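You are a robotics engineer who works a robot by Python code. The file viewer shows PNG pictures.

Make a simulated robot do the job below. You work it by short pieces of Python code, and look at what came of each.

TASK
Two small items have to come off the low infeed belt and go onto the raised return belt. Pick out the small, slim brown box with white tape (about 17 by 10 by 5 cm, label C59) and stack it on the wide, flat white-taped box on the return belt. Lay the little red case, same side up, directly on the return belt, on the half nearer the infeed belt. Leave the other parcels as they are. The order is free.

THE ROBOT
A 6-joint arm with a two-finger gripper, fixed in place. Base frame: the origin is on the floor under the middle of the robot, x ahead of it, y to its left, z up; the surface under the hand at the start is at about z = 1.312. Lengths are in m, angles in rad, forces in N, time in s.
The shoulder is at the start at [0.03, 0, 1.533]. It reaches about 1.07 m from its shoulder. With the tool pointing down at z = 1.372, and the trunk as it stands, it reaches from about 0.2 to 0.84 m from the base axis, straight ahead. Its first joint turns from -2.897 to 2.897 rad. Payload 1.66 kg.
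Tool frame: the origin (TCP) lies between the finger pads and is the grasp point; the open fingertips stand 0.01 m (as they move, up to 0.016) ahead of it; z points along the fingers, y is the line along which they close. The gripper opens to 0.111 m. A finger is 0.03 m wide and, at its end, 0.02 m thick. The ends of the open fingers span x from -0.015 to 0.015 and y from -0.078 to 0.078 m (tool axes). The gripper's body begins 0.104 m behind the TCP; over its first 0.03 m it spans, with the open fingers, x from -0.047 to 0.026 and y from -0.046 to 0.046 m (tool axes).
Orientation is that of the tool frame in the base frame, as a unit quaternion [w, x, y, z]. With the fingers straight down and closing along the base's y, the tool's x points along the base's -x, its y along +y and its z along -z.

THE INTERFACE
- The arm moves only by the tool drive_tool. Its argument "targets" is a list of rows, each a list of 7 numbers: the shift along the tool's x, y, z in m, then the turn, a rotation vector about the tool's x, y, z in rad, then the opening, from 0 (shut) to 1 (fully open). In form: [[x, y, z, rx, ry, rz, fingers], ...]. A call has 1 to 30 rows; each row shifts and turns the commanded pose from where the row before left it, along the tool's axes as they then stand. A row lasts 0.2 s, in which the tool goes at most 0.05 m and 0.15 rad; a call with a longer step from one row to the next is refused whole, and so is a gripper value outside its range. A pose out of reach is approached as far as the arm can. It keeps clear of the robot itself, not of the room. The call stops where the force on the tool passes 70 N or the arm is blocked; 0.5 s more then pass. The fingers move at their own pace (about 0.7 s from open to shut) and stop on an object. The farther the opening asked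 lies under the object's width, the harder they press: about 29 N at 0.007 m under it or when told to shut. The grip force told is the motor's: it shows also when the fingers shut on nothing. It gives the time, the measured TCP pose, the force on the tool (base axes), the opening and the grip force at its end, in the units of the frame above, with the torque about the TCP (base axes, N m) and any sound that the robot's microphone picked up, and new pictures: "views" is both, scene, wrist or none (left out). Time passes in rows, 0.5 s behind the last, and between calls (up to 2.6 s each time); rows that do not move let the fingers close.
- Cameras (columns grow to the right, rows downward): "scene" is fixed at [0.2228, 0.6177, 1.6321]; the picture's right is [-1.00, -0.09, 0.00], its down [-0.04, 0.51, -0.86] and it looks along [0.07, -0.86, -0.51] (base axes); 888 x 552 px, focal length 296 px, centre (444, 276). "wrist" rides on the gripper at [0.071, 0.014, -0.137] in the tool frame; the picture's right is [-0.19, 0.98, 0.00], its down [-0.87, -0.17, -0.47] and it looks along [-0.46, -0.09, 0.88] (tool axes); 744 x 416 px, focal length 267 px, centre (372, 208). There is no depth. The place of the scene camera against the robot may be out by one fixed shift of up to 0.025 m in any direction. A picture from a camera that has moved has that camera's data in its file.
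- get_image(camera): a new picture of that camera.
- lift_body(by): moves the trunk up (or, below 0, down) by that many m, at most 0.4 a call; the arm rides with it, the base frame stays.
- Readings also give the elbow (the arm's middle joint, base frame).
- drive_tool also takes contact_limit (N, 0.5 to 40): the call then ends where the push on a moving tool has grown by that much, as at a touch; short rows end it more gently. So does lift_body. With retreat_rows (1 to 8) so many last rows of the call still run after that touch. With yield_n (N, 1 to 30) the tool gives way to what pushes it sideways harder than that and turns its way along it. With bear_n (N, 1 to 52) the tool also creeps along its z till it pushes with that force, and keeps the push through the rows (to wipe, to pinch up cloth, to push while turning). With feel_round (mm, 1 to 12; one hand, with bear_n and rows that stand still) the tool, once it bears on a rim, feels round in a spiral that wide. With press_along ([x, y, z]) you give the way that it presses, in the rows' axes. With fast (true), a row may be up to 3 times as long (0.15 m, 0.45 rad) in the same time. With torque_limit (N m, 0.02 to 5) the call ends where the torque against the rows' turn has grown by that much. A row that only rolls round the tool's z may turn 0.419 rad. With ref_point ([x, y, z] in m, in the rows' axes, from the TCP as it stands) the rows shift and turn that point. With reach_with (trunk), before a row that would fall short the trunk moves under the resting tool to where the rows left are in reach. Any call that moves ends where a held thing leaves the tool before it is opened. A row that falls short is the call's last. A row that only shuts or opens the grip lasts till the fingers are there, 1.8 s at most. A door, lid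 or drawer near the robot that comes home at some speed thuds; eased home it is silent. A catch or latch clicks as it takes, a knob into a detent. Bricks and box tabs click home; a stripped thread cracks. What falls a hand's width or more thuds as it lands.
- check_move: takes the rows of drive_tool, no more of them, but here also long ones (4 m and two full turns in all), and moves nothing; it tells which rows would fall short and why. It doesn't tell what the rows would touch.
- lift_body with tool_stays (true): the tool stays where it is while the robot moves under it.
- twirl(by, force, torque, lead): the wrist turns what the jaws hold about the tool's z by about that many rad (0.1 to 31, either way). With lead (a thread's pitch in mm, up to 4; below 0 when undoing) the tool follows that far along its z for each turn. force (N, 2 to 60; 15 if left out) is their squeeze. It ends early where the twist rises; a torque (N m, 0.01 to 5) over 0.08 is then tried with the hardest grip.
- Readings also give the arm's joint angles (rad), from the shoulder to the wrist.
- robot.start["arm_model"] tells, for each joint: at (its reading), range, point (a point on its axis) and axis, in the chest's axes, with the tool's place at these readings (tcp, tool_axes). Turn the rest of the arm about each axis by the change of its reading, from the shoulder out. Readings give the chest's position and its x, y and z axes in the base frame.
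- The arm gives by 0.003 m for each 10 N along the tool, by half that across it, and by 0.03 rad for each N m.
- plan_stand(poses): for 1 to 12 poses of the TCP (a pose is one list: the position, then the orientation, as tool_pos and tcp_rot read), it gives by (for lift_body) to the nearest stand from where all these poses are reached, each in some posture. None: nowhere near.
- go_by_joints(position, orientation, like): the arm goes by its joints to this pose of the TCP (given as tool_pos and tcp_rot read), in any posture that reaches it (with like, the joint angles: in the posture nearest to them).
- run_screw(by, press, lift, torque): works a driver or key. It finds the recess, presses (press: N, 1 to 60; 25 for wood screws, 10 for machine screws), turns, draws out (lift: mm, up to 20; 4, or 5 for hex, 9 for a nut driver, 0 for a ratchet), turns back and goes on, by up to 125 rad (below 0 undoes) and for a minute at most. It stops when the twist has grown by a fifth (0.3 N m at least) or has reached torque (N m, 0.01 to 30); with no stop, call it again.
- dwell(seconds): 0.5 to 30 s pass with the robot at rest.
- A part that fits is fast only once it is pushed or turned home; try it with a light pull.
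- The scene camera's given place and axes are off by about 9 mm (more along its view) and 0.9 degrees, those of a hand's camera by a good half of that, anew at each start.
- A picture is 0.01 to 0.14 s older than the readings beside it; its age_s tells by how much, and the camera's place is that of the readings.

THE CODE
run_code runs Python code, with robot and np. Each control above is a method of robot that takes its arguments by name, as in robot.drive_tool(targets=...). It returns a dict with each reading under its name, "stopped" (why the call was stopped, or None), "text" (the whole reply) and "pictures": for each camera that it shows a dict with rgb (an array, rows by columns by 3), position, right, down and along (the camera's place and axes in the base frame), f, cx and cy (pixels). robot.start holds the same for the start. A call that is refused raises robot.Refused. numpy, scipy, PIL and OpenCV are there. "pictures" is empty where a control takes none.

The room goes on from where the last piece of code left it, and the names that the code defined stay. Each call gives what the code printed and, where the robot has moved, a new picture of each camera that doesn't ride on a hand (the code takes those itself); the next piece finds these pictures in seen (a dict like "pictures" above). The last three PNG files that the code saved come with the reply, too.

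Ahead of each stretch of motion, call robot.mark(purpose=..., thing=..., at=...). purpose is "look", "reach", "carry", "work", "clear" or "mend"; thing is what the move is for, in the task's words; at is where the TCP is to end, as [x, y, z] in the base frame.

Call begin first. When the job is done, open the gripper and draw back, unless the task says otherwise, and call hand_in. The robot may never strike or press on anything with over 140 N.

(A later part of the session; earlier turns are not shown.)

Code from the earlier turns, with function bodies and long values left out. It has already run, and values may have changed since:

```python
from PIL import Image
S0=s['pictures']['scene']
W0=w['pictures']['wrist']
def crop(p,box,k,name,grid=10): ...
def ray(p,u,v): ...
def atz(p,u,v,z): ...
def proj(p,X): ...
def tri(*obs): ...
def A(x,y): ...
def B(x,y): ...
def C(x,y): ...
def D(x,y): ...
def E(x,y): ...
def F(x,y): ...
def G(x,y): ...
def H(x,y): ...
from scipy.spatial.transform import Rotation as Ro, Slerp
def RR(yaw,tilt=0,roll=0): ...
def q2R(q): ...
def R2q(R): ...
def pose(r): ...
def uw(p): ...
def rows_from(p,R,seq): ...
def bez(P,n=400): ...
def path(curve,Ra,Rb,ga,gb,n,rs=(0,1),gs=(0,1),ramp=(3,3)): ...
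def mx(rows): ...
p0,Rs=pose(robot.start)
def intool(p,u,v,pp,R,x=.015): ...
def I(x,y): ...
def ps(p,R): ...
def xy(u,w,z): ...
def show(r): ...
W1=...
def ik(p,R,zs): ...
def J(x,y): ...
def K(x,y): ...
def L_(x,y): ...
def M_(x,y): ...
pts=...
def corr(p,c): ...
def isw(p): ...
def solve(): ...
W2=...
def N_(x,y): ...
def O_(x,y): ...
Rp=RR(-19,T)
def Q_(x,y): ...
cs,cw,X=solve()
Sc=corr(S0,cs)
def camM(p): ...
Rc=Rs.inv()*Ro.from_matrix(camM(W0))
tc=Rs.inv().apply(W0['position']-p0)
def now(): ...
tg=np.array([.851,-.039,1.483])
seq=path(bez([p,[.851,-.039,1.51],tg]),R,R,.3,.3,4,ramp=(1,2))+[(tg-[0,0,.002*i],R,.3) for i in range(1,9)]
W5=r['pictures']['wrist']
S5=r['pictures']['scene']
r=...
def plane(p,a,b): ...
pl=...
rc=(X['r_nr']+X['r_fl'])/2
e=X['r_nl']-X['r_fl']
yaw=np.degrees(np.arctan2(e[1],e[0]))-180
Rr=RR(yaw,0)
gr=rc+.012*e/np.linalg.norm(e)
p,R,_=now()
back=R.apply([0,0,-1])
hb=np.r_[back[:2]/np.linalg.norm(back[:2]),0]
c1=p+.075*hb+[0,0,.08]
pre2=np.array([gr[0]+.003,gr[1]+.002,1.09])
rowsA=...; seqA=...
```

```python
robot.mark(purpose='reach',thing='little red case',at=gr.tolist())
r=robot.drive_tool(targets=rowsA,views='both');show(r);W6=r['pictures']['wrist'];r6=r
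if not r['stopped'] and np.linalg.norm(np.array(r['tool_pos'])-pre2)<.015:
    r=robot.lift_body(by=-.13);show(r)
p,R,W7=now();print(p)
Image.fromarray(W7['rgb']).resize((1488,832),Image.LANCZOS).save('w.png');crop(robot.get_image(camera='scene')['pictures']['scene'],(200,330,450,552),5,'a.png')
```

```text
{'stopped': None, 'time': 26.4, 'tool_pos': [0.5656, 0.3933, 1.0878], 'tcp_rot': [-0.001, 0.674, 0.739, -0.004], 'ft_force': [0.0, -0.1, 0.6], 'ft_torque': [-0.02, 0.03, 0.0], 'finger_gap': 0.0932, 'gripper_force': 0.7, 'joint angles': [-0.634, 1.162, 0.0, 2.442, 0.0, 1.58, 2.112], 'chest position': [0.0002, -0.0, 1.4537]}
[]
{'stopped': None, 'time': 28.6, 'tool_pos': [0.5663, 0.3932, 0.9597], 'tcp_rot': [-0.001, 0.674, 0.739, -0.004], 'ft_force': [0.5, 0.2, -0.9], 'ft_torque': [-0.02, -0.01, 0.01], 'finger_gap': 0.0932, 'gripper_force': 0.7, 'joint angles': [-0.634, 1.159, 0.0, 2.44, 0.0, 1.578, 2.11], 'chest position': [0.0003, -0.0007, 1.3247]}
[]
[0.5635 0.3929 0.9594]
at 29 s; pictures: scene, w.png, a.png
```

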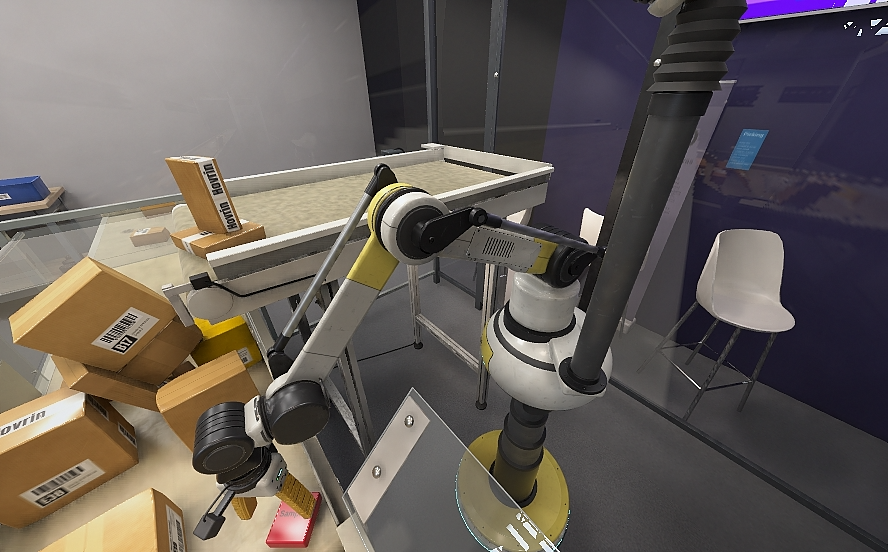

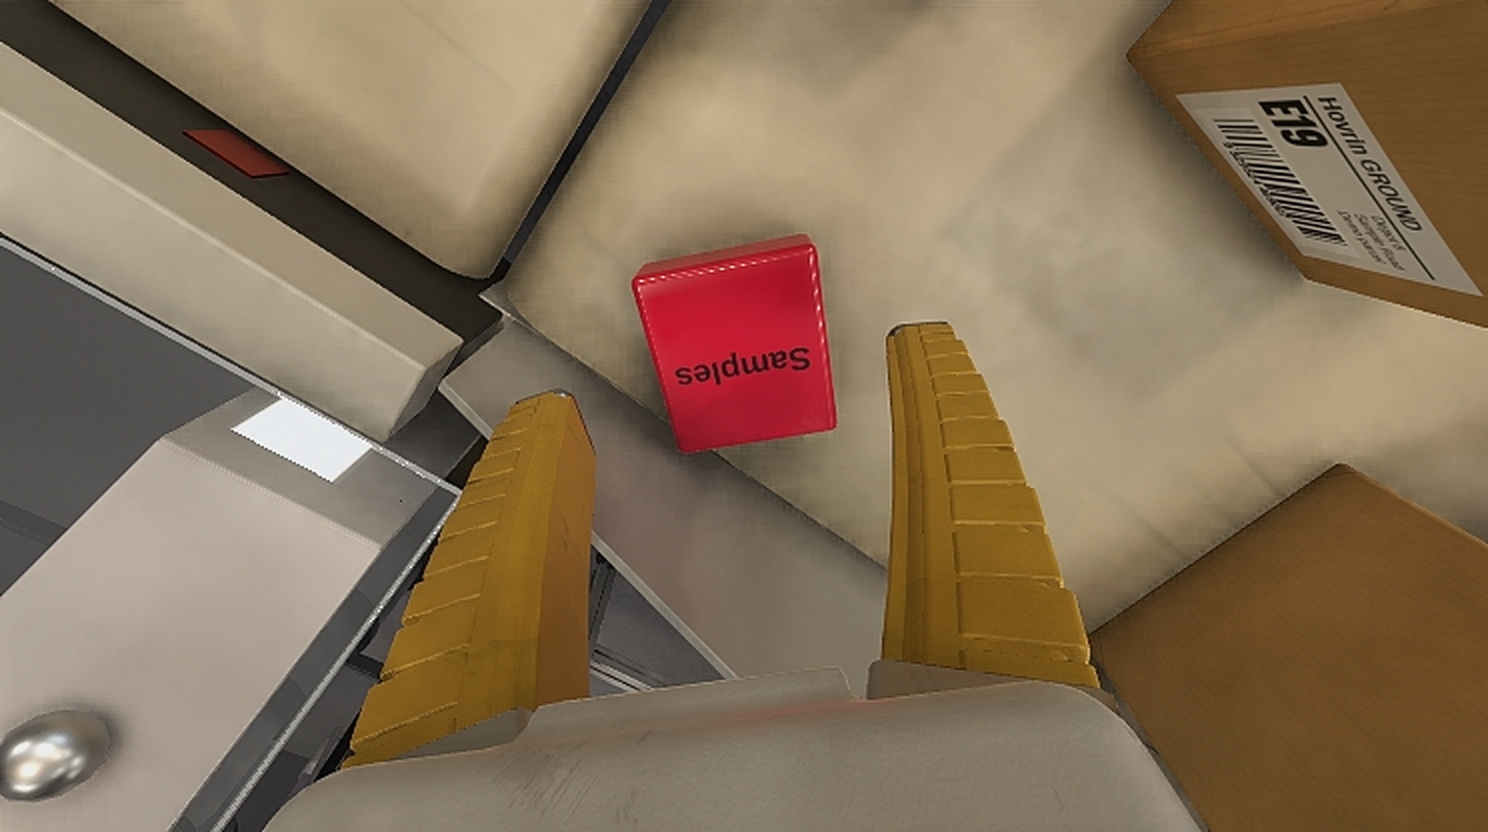

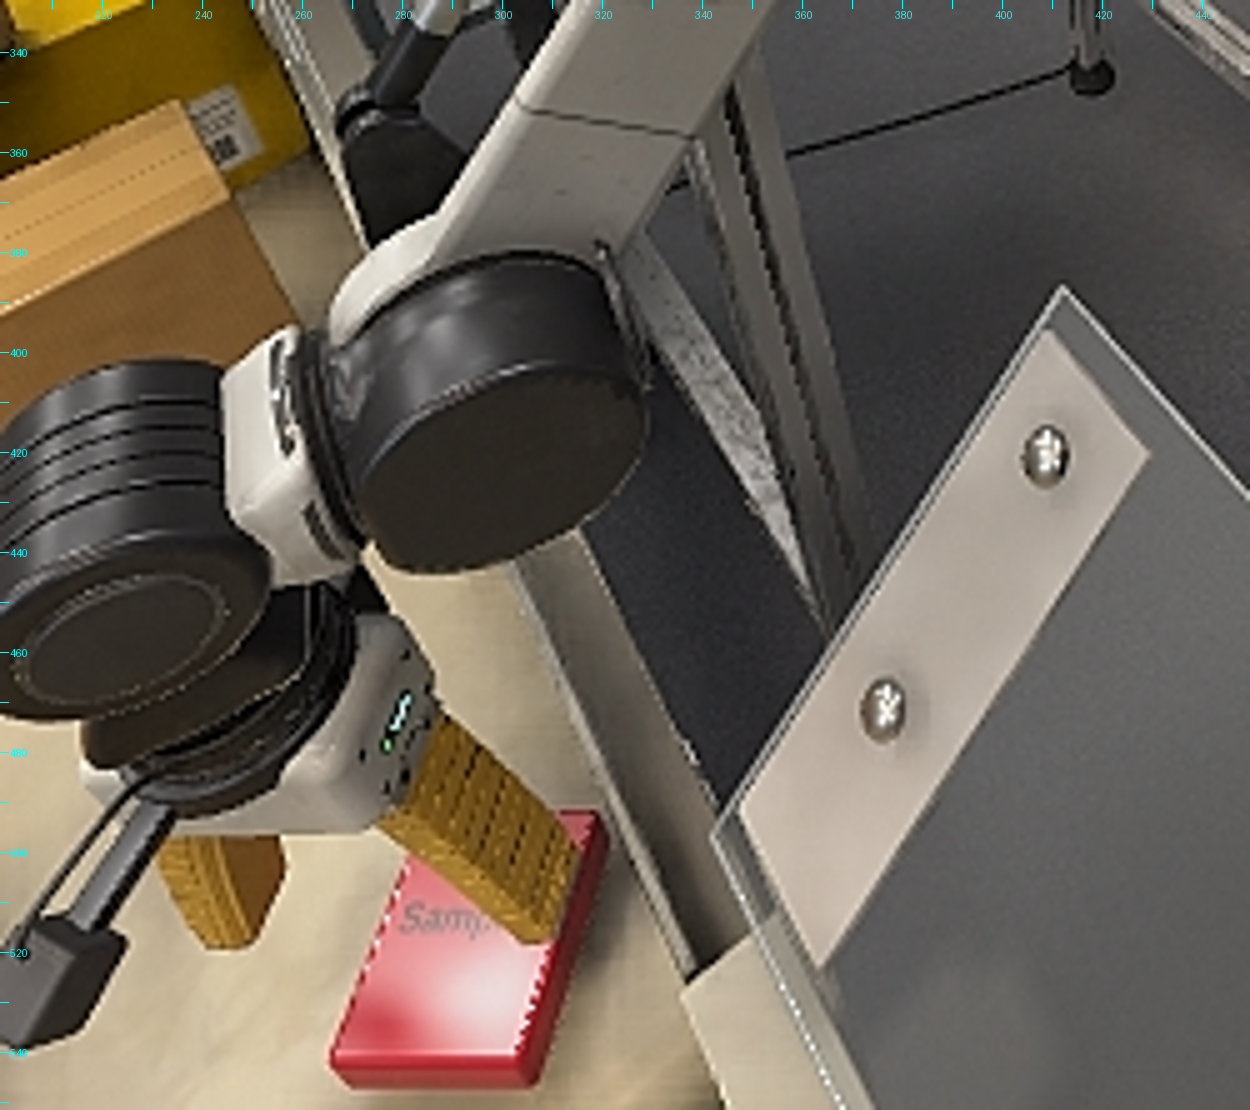

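```python
def U_(x,y): return (W7,x/2-.5,y/2-.5)
Wc=corr(W7,cw)
cn={'r_nr':(631,281),'r_nl':(817,246),'r_fl':(838,429),'r_fr':(681,454)}
for k,q in cn.items(): Y=atz(Wc,*U_(*q)[1:],.877);print(k,Y,R.inv().apply(Y-p),X.get(k))
pts['r_fr']=[A(957,657)]
for k,q in cn.items(): pts[k].append(U_(*q))
pts['nb'].append(U_(1340,462));pts['e19c'].append(U_(1305,280));pts['fl2'].append(U_(462,342));pts['bolt'].append(U_(52,755))
cs,cw,X=solve();Sc=corr(S0,cs);Wc=corr(W7,cw)
Y=np.array([atz(Wc,*U_(*q)[1:],.877) for q in cn.values()]);print(Y,Y.mean(0),R.inv().apply(Y-p))
for k in list(cn)+['nb','e19c','fl2']: print(k,X[k],uw(X[k]))
print('wall foot',[uw(atz(Wc,*U_(*q)[1:],.849)) for q in [(520,322),(715,452),(885,570)]])
print('wall top',[uw(atz(Wc,*U_(*q)[1:],z)) for q,z in [((444,385),.92),((597,533),.955),((735,676),.98)]])
print('case bottom',[atz(Wc,*U_(*q)[1:],.85) for q in [(641,264),(808,233)]])
print((R*Rr.inv()).as_euler('xyz',degrees=True));print(now()[0],now()[0])
```

```text
r_nr [0.5224 0.4204 0.877 ] [ 0.0315 -0.0377  0.0825] [0.5248 0.4179 0.8777]
r_nl [0.5999 0.4267 0.877 ] [0.0306 0.04   0.082 ] [0.601  0.4243 0.8782]
r_fl [0.6068 0.3403 0.877 ] [-0.0561  0.0389  0.0823] [0.6086 0.3382 0.8763]
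r_fr [0.5296 0.3339 0.877 ] [-0.0553 -0.0386  0.0829] None
rms 0.906093204787977 scene [ 0.0073 -0.0038  0.002  -0.0222 -0.0051  0.0115] wrist [ 0.0036 -0.0061 -0.0045 -0.0064  0.0047  0.0072] [ 0.0154  0.0447 -0.1383  0.0152  0.0447 -0.1139  0.0138  0.0229  0.009 ]
[[0.524  0.4214 0.877 ]
 [0.601  0.4277 0.877 ]
 [0.6078 0.3418 0.877 ]
 [0.5311 0.3355 0.877 ]] [0.566  0.3816 0.877 ] [[ 0.0323 -0.0361  0.0825]
 [ 0.0314  0.0411  0.0819]
 [-0.0547  0.04    0.0823]
 [-0.0539 -0.037   0.0828]]
r_nr [0.5239 0.4204 0.8742] [0.6677 0.0732 0.8742]
r_nl [0.601  0.4269 0.8744] [0.7269 0.1231 0.8744]
r_fl [0.6083 0.3398 0.8735] [0.6704 0.1898 0.8735]
r_fr [0.5307 0.3342 0.875 ] [0.6116 0.1389 0.875 ]
nb [0.8935 0.2731 0.8463] [0.8249 0.4387 0.8463]
e19c [0.8335 0.3824 0.8458] [0.8598 0.3189 0.8458]
fl2 [0.4572 0.4092 0.8979] [0.6126 0.034  0.8979]
wall foot [array([0.6086, 0.0419, 0.849 ]), array([0.6092, 0.1604, 0.849 ]), array([0.6071, 0.2973, 0.849 ])]
wall top [array([0.6075, 0.0405, 0.92  ]), array([0.6139, 0.1117, 0.955 ]), array([0.6118, 0.175 , 0.98  ])]
case bottom [array([0.5237, 0.4222, 0.85  ]), array([0.6002, 0.4281, 0.85  ])]
[-0.2401  0.4166  0.2618]
[0.5635 0.3929 0.9594] [0.5635 0.3929 0.9594]
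at 29 s; pictures: none, as the robot has not moved
```

```python
pts['fl2'].pop()
gr=np.array([p[0]+.0018,p[1]+.0035,.868])
robot.mark(purpose='reach',thing='little red case',at=gr.tolist())
rows=rows_from(p,R,path(bez([p,[gr[0],gr[1],.94],gr]),R,Rr,.84,.84,6,rs=(0,.4),ramp=(1,3)))
r=robot.drive_tool(targets=rows,contact_limit=6,views='both');show(r);W8=r['pictures']['wrist'];r8=r
Image.fromarray(W8['rgb']).resize((1488,832),Image.LANCZOS).save('w.png');crop(r['pictures']['scene'],(200,330,450,552),5,'a.png')
```

```text
{'stopped': "stopped in row 4: the force on the tool changed by as much as was asked; the commanded pose now lies on the row's line, as far along as the tool got", 'time': 32.0, 'tool_pos': [0.5671, 0.3963, 0.8927], 'tcp_rot': [0.003, 0.677, 0.736, 0.0], 'ft_force': [0.3, -0.6, 1.9], 'ft_torque': [0.01, -0.1, 0.01], 'finger_gap': 0.0932, 'gripper_force': 0.6, 'joint angles': [-0.637, 1.309, 0.0, 2.503, -0.005, 1.569, 2.124], 'chest position': [0.0001, -0.0008, 1.3246]}
[]
at 32 s; pictures: scene, w.png, a.png
```

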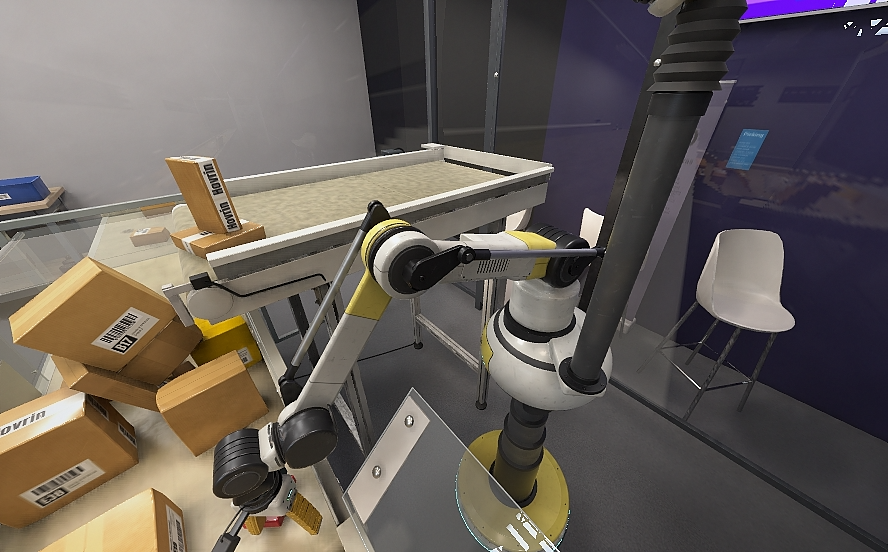

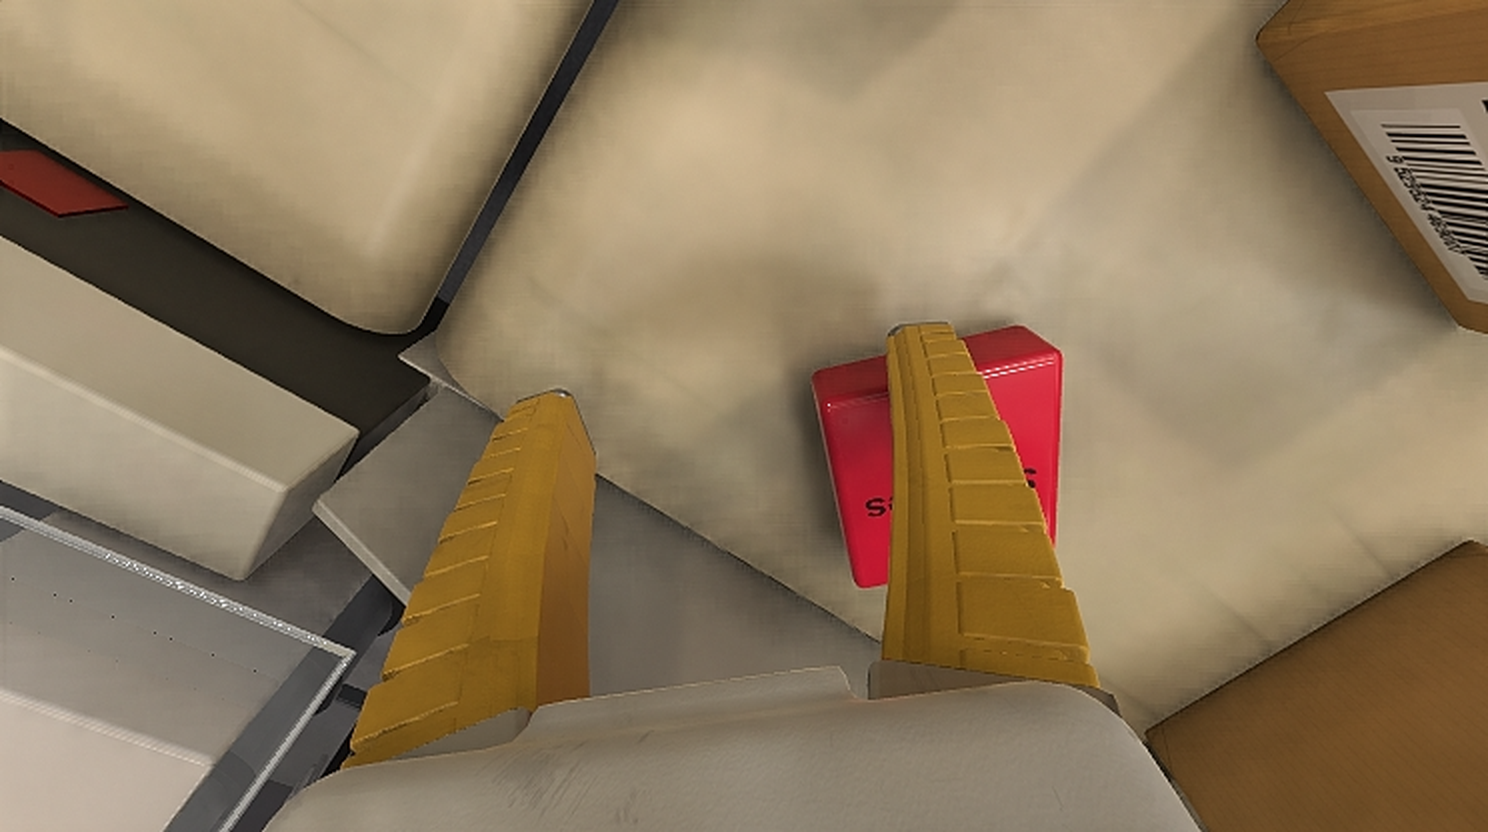

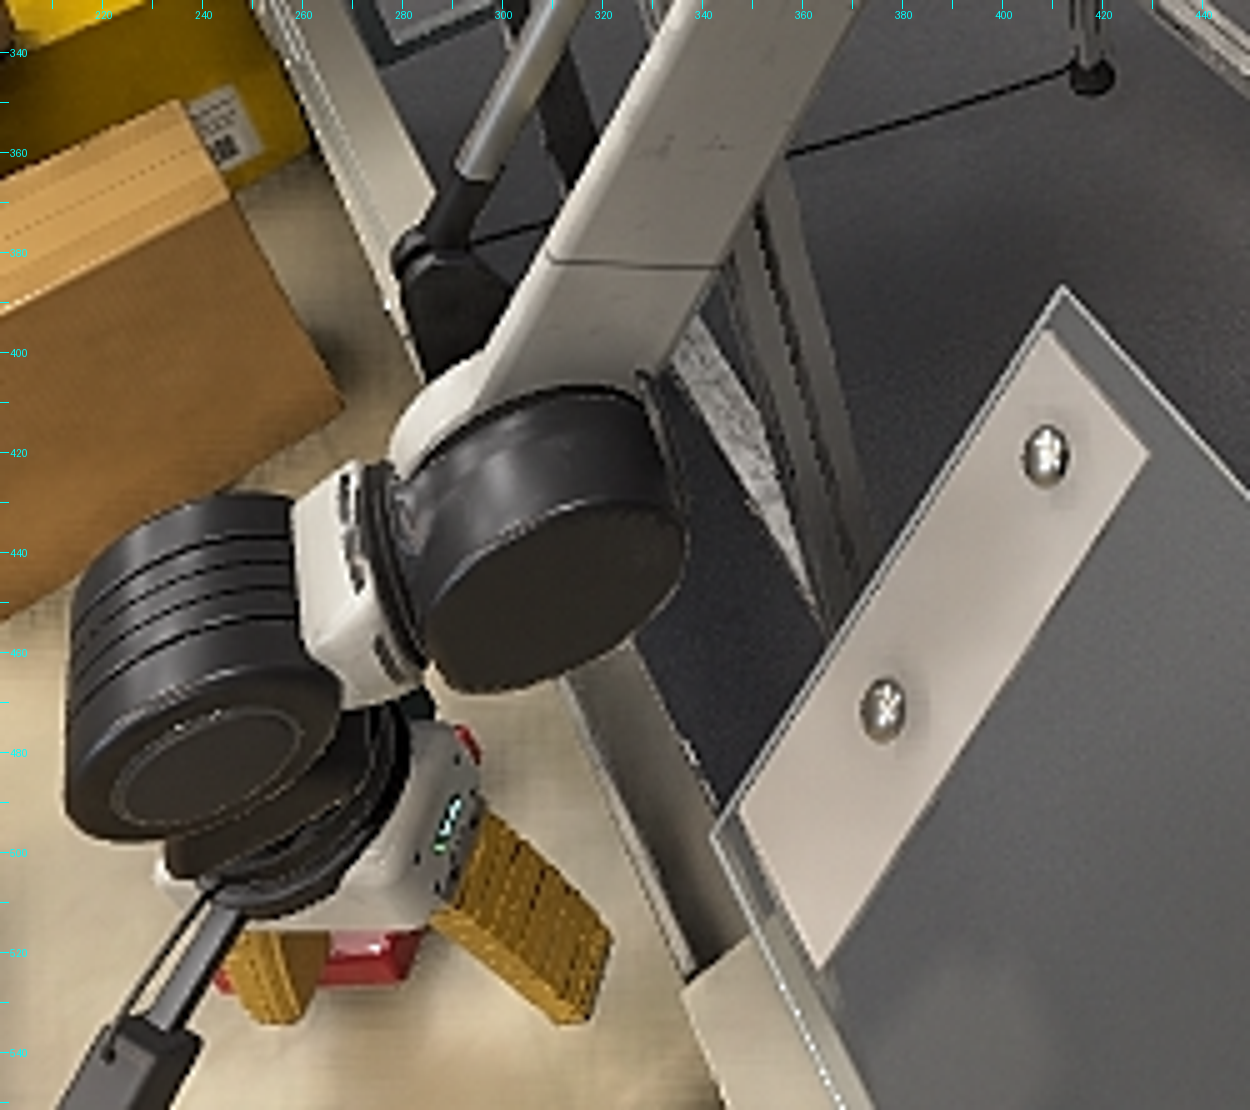

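```python
p,R,W9=now();S9=robot.get_image(camera='scene')['pictures']['scene'];print(p,(R*Rr.inv()).as_euler('xyz',degrees=True));print(r8['text'])
crop(W9,(380,140,560,310),7,'a.png')
df=np.abs(S9['rgb'].astype(int)-S0['rgb'].astype(int)).max(2);Image.fromarray(np.clip(df*4,0,255).astype('uint8')).save('d.png')
df=np.abs(W9['rgb'].astype(int)-W8['rgb'].astype(int)).max(2);Image.fromarray(np.clip(df*4,0,255).astype('uint8')).save('e.png')
```

```text
[0.567  0.3962 0.8937] [-0.1984 -0.2543 -0.1593]
time: 32.0
tool_pos: [0.5671, 0.3963, 0.8927]
tcp_rot: [0.003, 0.677, 0.736, 0.0]
ft_force: [0.3, -0.6, 1.9]
ft_torque: [0.01, -0.1, 0.01]
finger_gap: 0.0932
gripper_force: 0.6
joint angles: [-0.637, 1.309, 0.0, 2.503, -0.005, 1.569, 2.124]
elbow: [0.3216, 0.2174, 1.419]
joints allow a turn about the tool's z of: [0.873, -5.061]
trunk travel left (down, up): [-0.321, 0.269]
chest position: [0.0001, -0.0008, 1.3246]
chest axes: [[1.0, 0.0, 0.0001], [0.0, 1.0, 0.0], [-0.0001, 0.0, 1.0]]
stopped in row 4: the force on the tool changed by as much as was asked; the commanded pose now lies on the row's line, as far along as the tool got
at 32 s; pictures: a.png, d.png, e.png
```

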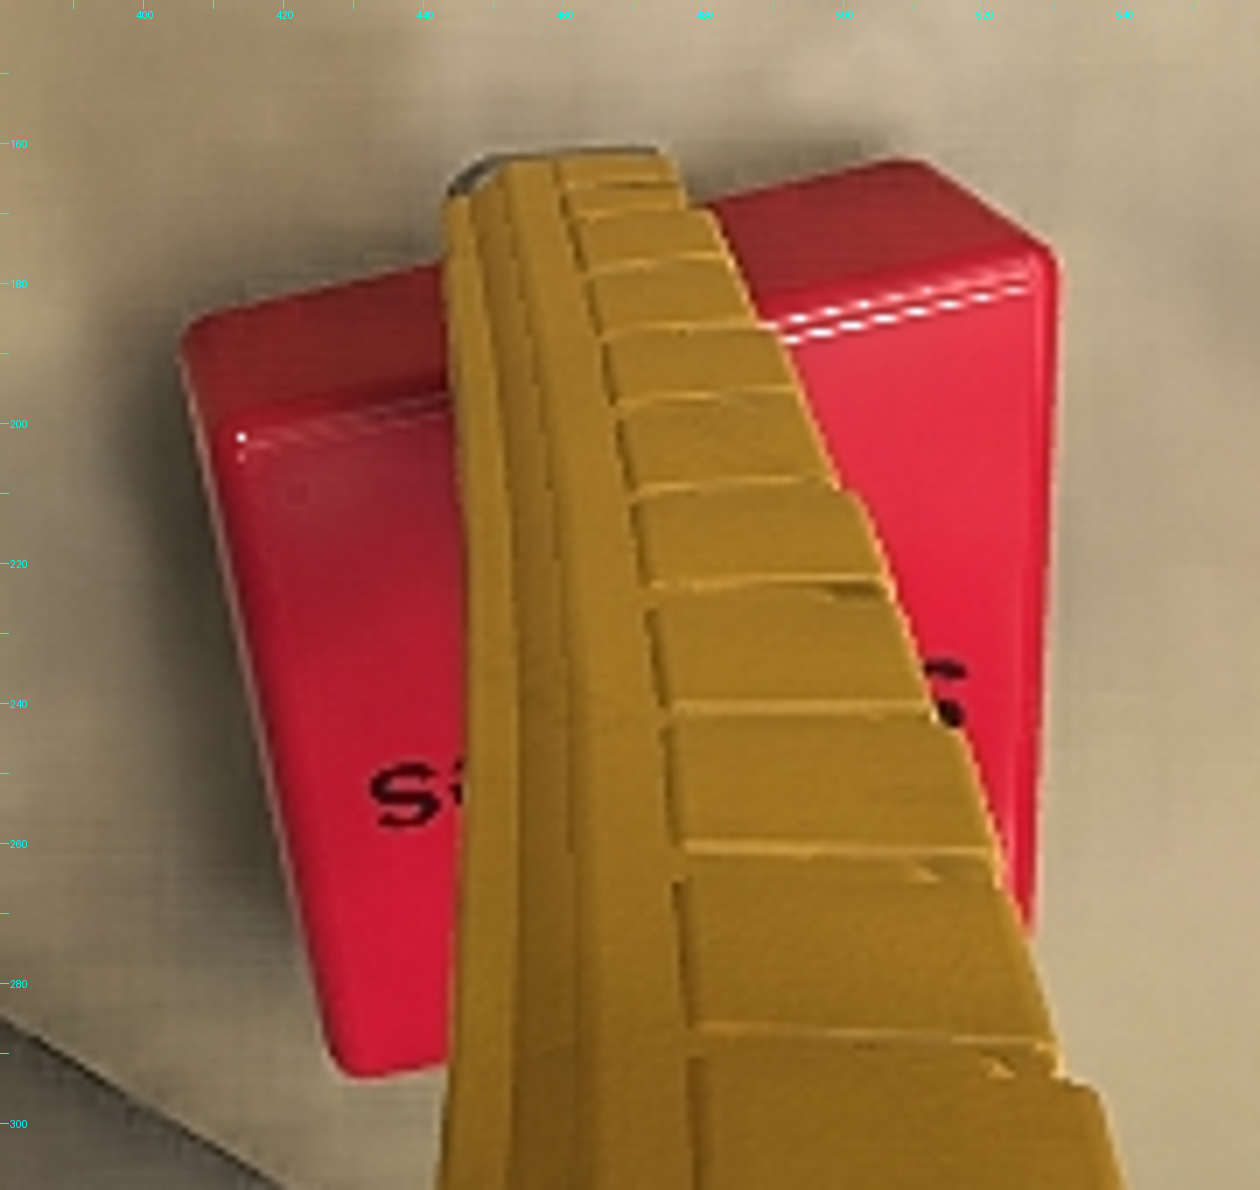

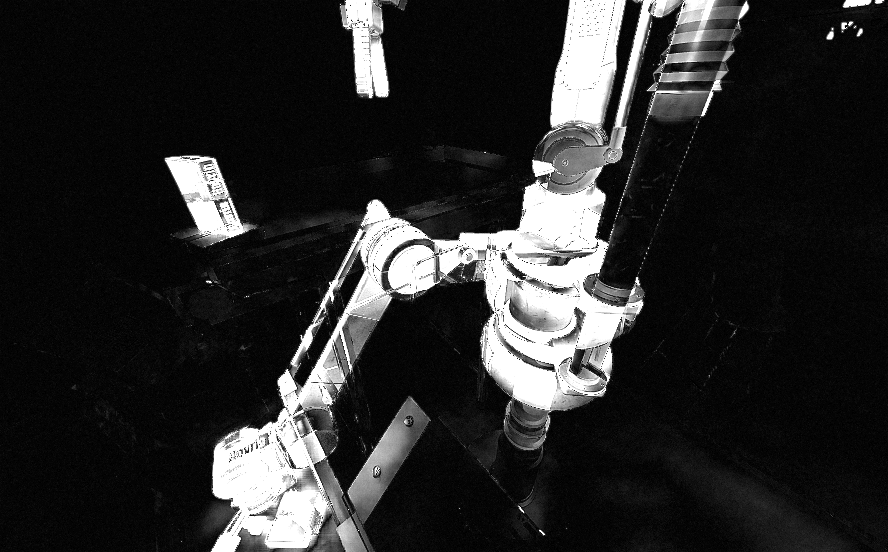

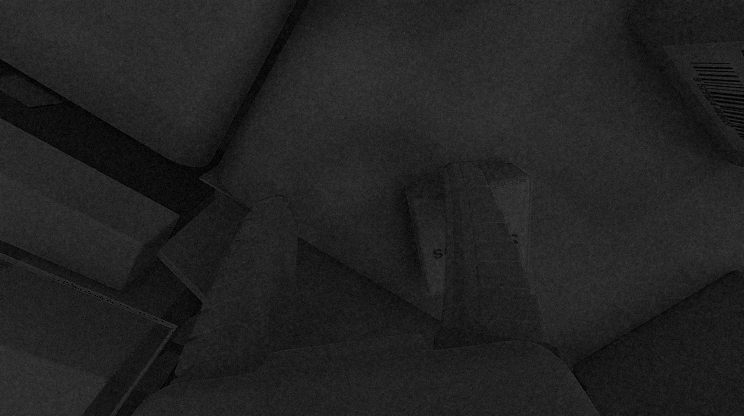

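```python
cs,cw,X=solve();Sc=corr(S0,cs);Wc=corr(W9,cw)
for k in list(cn)+['nb','e19c']: print(k,X[k])
def V_(x,y): return (380+x/7-.5,140+y/7-.5)
for z in (.873,.876):
    Y=np.array([atz(Wc,*V_(*q),z) for q in [(215,420),(1063,243),(335,1083)]]);rc=(Y[1]+Y[2])/2;e=Y[0]-Y[2];e2=Y[1]-Y[0]
    print(Y,rc,uw(rc),np.linalg.norm(e),np.linalg.norm(e2),np.degrees(np.arctan2(e[1],e[0])),np.degrees(np.arctan2(e2[1],e2[0])))
print([atz(Wc,*V_(*q),.848) for q in [(180,325),(915,155)]])
print('scene',[atz(Sc,200+x/5-.5,330+y/5-.5,z) for x,y,z in [(410,984,.848),(481,755,.848)]])
for sh in (0,.005,.008):
    g_=rc+sh*e/np.linalg.norm(e);print(sh,g_,uw(g_+Rr.apply([-.015,-.069,0])),uw(g_+Rr.apply([-.047,-.046,-.095])))
```

```text
rms 0.5541562237579016 scene [ 0.0078 -0.0043  0.0023 -0.0219 -0.006   0.0114] wrist [ 0.0036 -0.0055 -0.0049 -0.0058  0.0049  0.0072] [ 0.0154  0.0445 -0.139   0.0152  0.0446 -0.1145  0.0137  0.0228  0.0083]
r_nr [0.5238 0.4202 0.875 ]
r_nl [0.6009 0.4268 0.8753]
r_fl [0.6082 0.3397 0.8743]
r_fr [0.5306 0.3338 0.8753]
nb [0.8933 0.273  0.8471]
e19c [0.8332 0.3824 0.8468]
[[0.5975 0.3927 0.873 ]
 [0.6758 0.4019 0.873 ]
 [0.6081 0.3028 0.873 ]] [0.642  0.3524 0.873 ] [0.7031 0.2048 0.873 ] 0.09054561076756043 0.07882082881968681 96.74322446359707 6.754836053535927
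[[0.5972 0.3942 0.876 ]
 [0.674  0.4033 0.876 ]
 [0.6076 0.306  0.876 ]] [0.6408 0.3547 0.876 ] [0.7039 0.2023 0.876 ] 0.08884553917958934 0.0773409000801184 96.74322446359706 6.754836053535887
[array([0.5972, 0.3916, 0.848 ]), array([0.6739, 0.4021, 0.848 ])]
scene [array([0.594 , 0.3928, 0.848 ]), array([0.6085, 0.3058, 0.848 ])]
0 [0.6408 0.3547 0.876 ] [0.6414 0.1695 0.876 ] [0.6384 0.2088 0.971 ]
0.005 [0.6402 0.3596 0.876 ] [0.6445 0.1656 0.876 ] [0.6415 0.2049 0.971 ]
0.008 [0.6398 0.3626 0.876 ] [0.6463 0.1632 0.876 ] [0.6434 0.2025 0.971 ]
at 32 s; pictures: none, as the robot has not moved
```

```python
Rr=RR(-83.3,0);gr=np.array([.6408,.356,.867]);ab=np.array([gr[0],gr[1],.902])
robot.mark(purpose='mend',thing='little red case',at=ab.tolist())
rows=rows_from(p,R,path(bez([p,p+[0,0,.028],ab+[0,0,.022],ab]),R,Rr,.84,.9,6,rs=(.2,.8),gs=(.25,.3),ramp=(2,2)));print(mx(rows))
r=robot.drive_tool(targets=rows,views='wrist');show(r)
Image.fromarray(r['pictures']['wrist']['rgb']).resize((1488,832),Image.LANCZOS).save('w.png')
```

```text
(6, np.float64(0.022675445580570174), np.float64(0.01341944104574401))
{'stopped': None, 'time': 33.6, 'tool_pos': [0.641, 0.3575, 0.9011], 'tcp_rot': [-0.001, 0.665, 0.747, 0.0], 'ft_force': [0.4, 1.4, 0.4], 'ft_torque': [-0.01, 0.04, -0.03], 'finger_gap': 0.1005, 'gripper_force': 0.6, 'joint angles': [-0.527, 1.368, 0.0, 2.37, 0.002, 1.571, 1.983], 'chest position': [0.0004, -0.0007, 1.3246]}
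[]
at 34 s; pictures: scene, w.png
```

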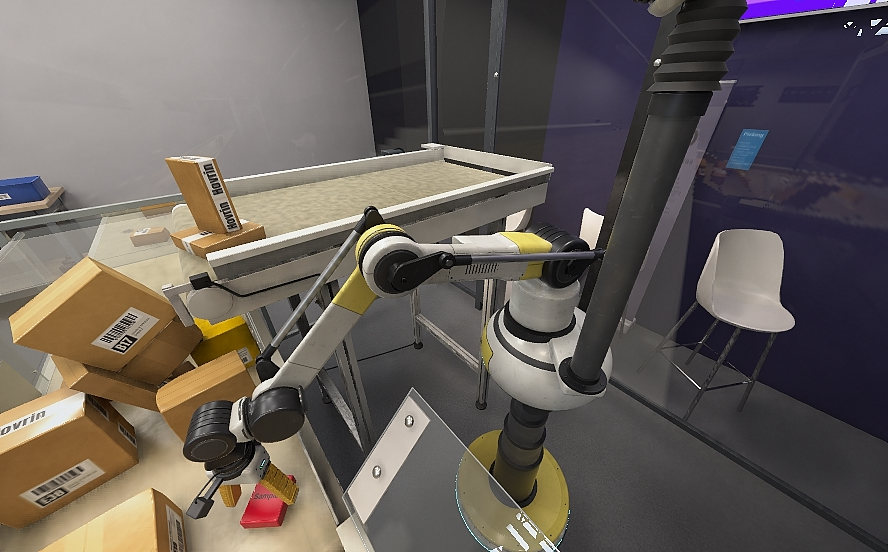

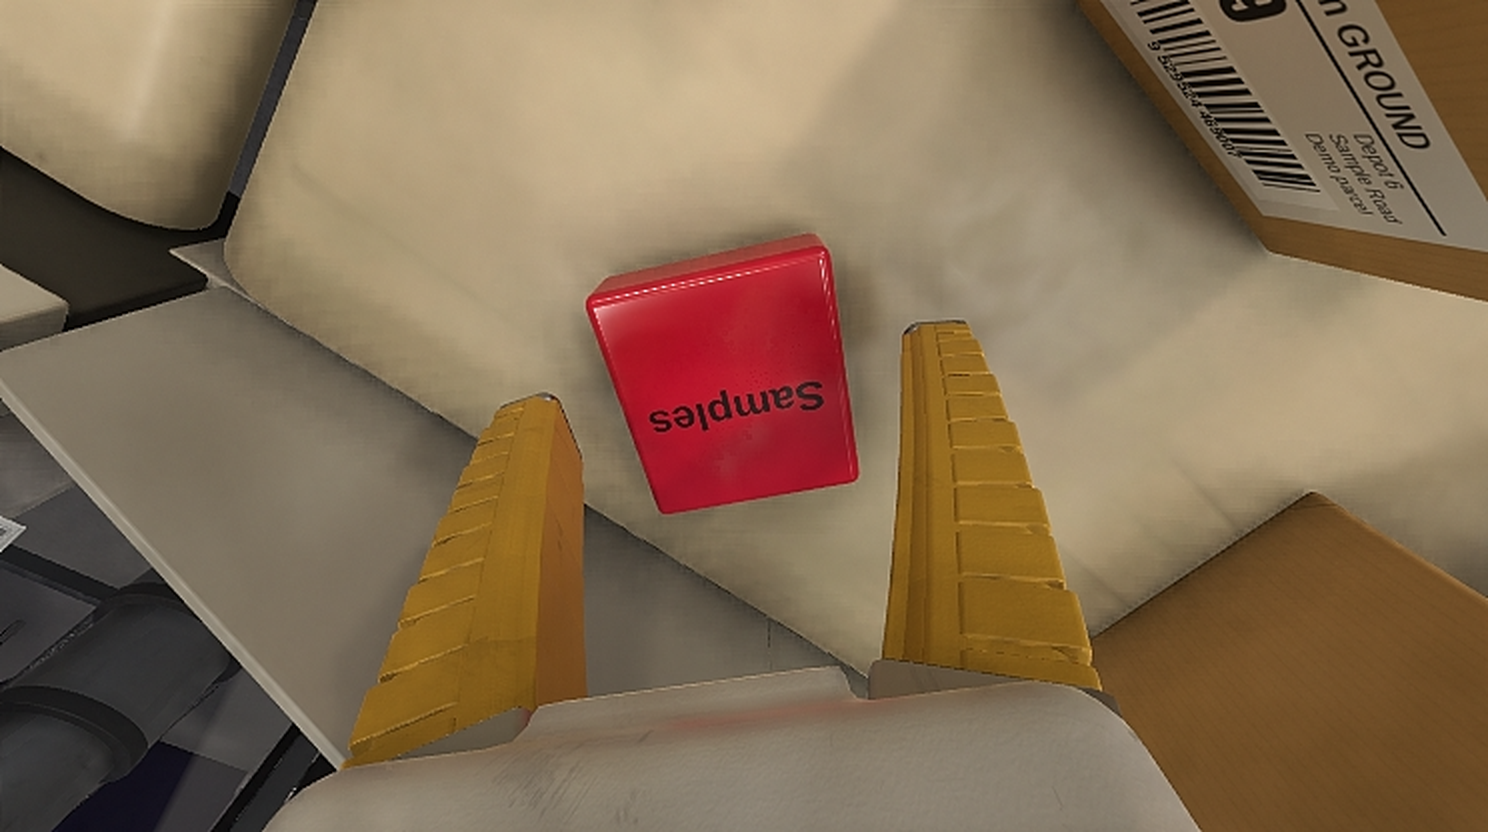

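```python
Wa=corr(r['pictures']['wrist'],cw);p,R=pose(r)
Y=np.array([atz(Wa,x/2-.5,y/2-.5,.876) for x,y in [(584,301),(830,247),(861,481),(661,517)]]);c_t=R.inv().apply(Y.mean(0)-p);print(Y.mean(0),c_t)
gr=np.array([*Y.mean(0)[:2],.868])
rows=rows_from(p,R,path(bez([p,gr]),R,R,.9,.9,3,ramp=(1,2)));print(robot.check_move(targets=rows)['text'])
robot.mark(purpose='reach',thing='little red case',at=gr.tolist())
r=robot.drive_tool(targets=rows,contact_limit=6,views='wrist');show(r)
def redc(w):
    a=w['rgb'].astype(int);m=(a[...,0]>120)&(a[...,1]<60)&(a[...,2]<90)&(a[...,2]>25);v,u=np.nonzero(m);return np.array([u.mean(),v.mean(),m.sum()])
c=redc(r['pictures']['wrist']);ex=proj(corr(r['pictures']['wrist'],cw),Y.mean(0));print(c,ex)
if not r['stopped'] and abs(c[0]-ex[0])<10 and abs(c[1]-ex[1])<25:
    r=robot.drive_tool(targets=[[0,0,0,0,0,0,.55]],views='both');show(r);r10=r
Image.fromarray(r['pictures']['wrist']['rgb']).resize((1488,832),Image.LANCZOS).save('w.png')
```

```text
[0.6429 0.3554 0.876 ] [-0.0024  0.0017  0.0251]
every row is in reach
{'stopped': None, 'time': 35.4, 'tool_pos': [0.6428, 0.3551, 0.8689], 'tcp_rot': [0.0, 0.665, 0.747, 0.001], 'ft_force': [0.4, 0.4, -0.6], 'ft_torque': [0.01, -0.01, 0.01], 'finger_gap': 0.1005, 'gripper_force': 0.1, 'joint angles': [-0.524, 1.447, 0.0, 2.386, 0.002, 1.571, 1.979], 'chest position': [0.0002, -0.0008, 1.3246]}
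[]
[  361.4236   207.332  15674.    ] [366.0292 220.6129]
{'stopped': None, 'time': 36.2, 'tool_pos': [0.6428, 0.3553, 0.8689], 'tcp_rot': [-0.002, 0.664, 0.747, 0.0], 'ft_force': [0.0, 0.5, -0.8], 'ft_torque': [-0.04, 0.0, 0.0], 'finger_gap': 0.0807, 'gripper_force': 26.7, 'joint angles': [-0.525, 1.447, 0.0, 2.386, 0.002, 1.569, 1.979], 'chest position': [0.0003, -0.0007, 1.3246]}
['mean force: [0.08, -0.03, -0.32]']
at 36 s; pictures: scene, w.png
```

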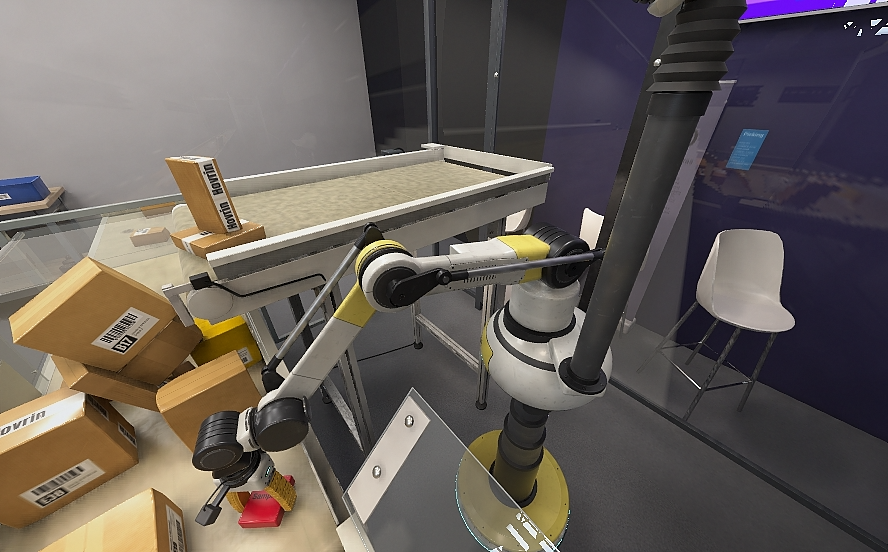

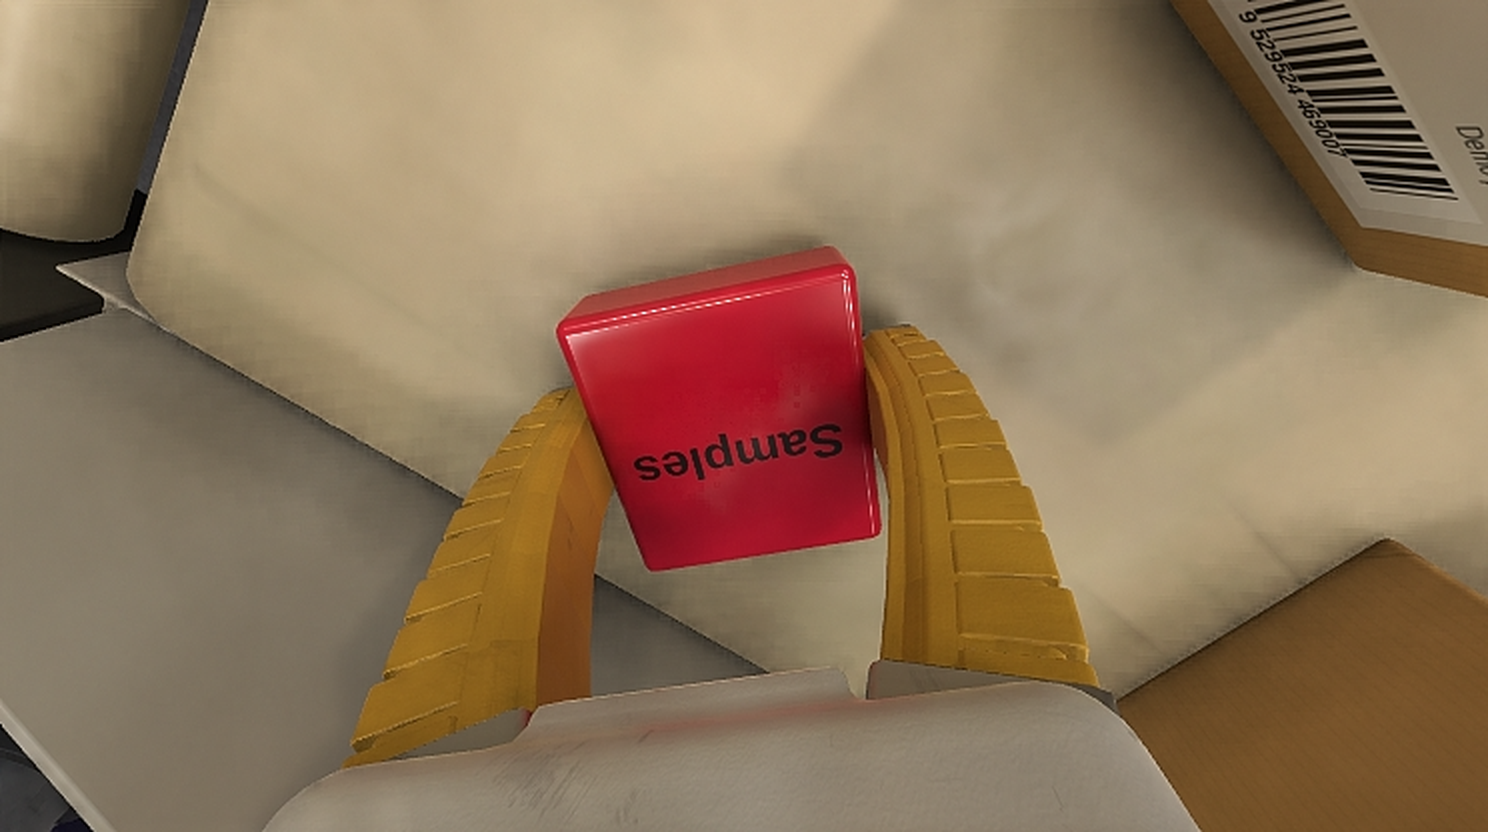

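```python
p,R=pose(r10);Rq=RR(-45,0)
dst=xy(.32,.60,1.352);a1=xy(.66,.20,1.27);a2=xy(.43,.41,1.47)
cv=np.vstack([bez([p,p+[0,0,.2],xy(.69,.195,1.17),a1]),bez([a1,xy(.625,.205,1.39),xy(.51,.30,1.47),a2]),bez([a2,xy(.365,.50,1.47),dst+[0,0,.085],dst])])
seq=path(cv,R,Rq,.55,.55,28,rs=(.3,.92),ramp=(4,4));rows=rows_from(p,R,seq);print(mx(rows));print(np.array([np.r_[uw(s[0]),ik(s[0],s[1],1.3246)] for s in seq[8:]]))
ck=robot.check_move(targets=rows)['text'];print(ck)
ok=all(s[0][2]>1.435 for s in seq if .31<uw(s[0])[1]<.50)
if 'every row' in ck and ok:
    robot.mark(purpose='carry',thing='little red case',at=[float(dst[0]),float(dst[1]),1.333])
    r=robot.drive_tool(targets=rows,views='both');show(r);r11=r
    Image.fromarray(r['pictures']['wrist']['rgb']).resize((1488,832),Image.LANCZOS).save('w.png');crop(r['pictures']['scene'],(150,90,400,280),5,'a.png')
```

```text
(28, np.float64(0.044221478103573214), np.float64(0.05511941785940622))
[[0.6814 0.1984 1.1858 0.5943 0.8094 2.0104]
 [0.6715 0.1986 1.2289 0.5947 0.736  1.9353]
 [0.6596 0.2001 1.2714 0.5967 0.6668 1.8563]
 [0.6437 0.2058 1.3122 0.5988 0.6    1.7788]
 [0.6226 0.2181 1.3489 0.5996 0.5345 1.7096]
 [0.5977 0.2359 1.3808 0.5996 0.474  1.6488]
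 [0.5705 0.2581 1.4077 0.5996 0.4209 1.5957]
 [0.5421 0.2837 1.4298 0.6    0.3774 1.5502]
 [0.5131 0.3122 1.4471 0.6011 0.3453 1.5123]
 [0.4842 0.3432 1.4597 0.6031 0.3258 1.4827]
 [0.4559 0.3763 1.4675 0.6061 0.3204 1.4621]
 [0.4291 0.4113 1.47   0.6101 0.33   1.4513]
 [0.4042 0.4477 1.468  0.6155 0.3554 1.4477]
 [0.381  0.4849 1.462  0.6223 0.3943 1.4499]
 [0.3598 0.5219 1.4506 0.6292 0.4441 1.4609]
 [0.341  0.5571 1.4317 0.6341 0.5001 1.4882]
 [0.3274 0.5842 1.4045 0.6336 0.5489 1.5403]
 [0.3216 0.5965 1.3782 0.6273 0.5746 1.6018]
 [0.3201 0.5997 1.3597 0.6206 0.5843 1.6494]
 [0.32   0.6    1.352  0.6172 0.587  1.6703]]
every row is in reach
{'stopped': None, 'time': 42.2, 'tool_pos': [0.6513, -0.1996, 1.3509], 'tcp_rot': [-0.002, 0.382, 0.924, 0.002], 'ft_force': [-0.5, 0.8, -0.7], 'ft_torque': [0.0, 0.01, 0.03], 'finger_gap': 0.0807, 'gripper_force': 26.6, 'joint angles': [0.312, 0.595, 0.0, 1.667, 0.003, 1.574, 0.473], 'chest position': [0.0002, -0.0007, 1.3246]}
[]
at 42 s; pictures: scene, w.png, a.png
```

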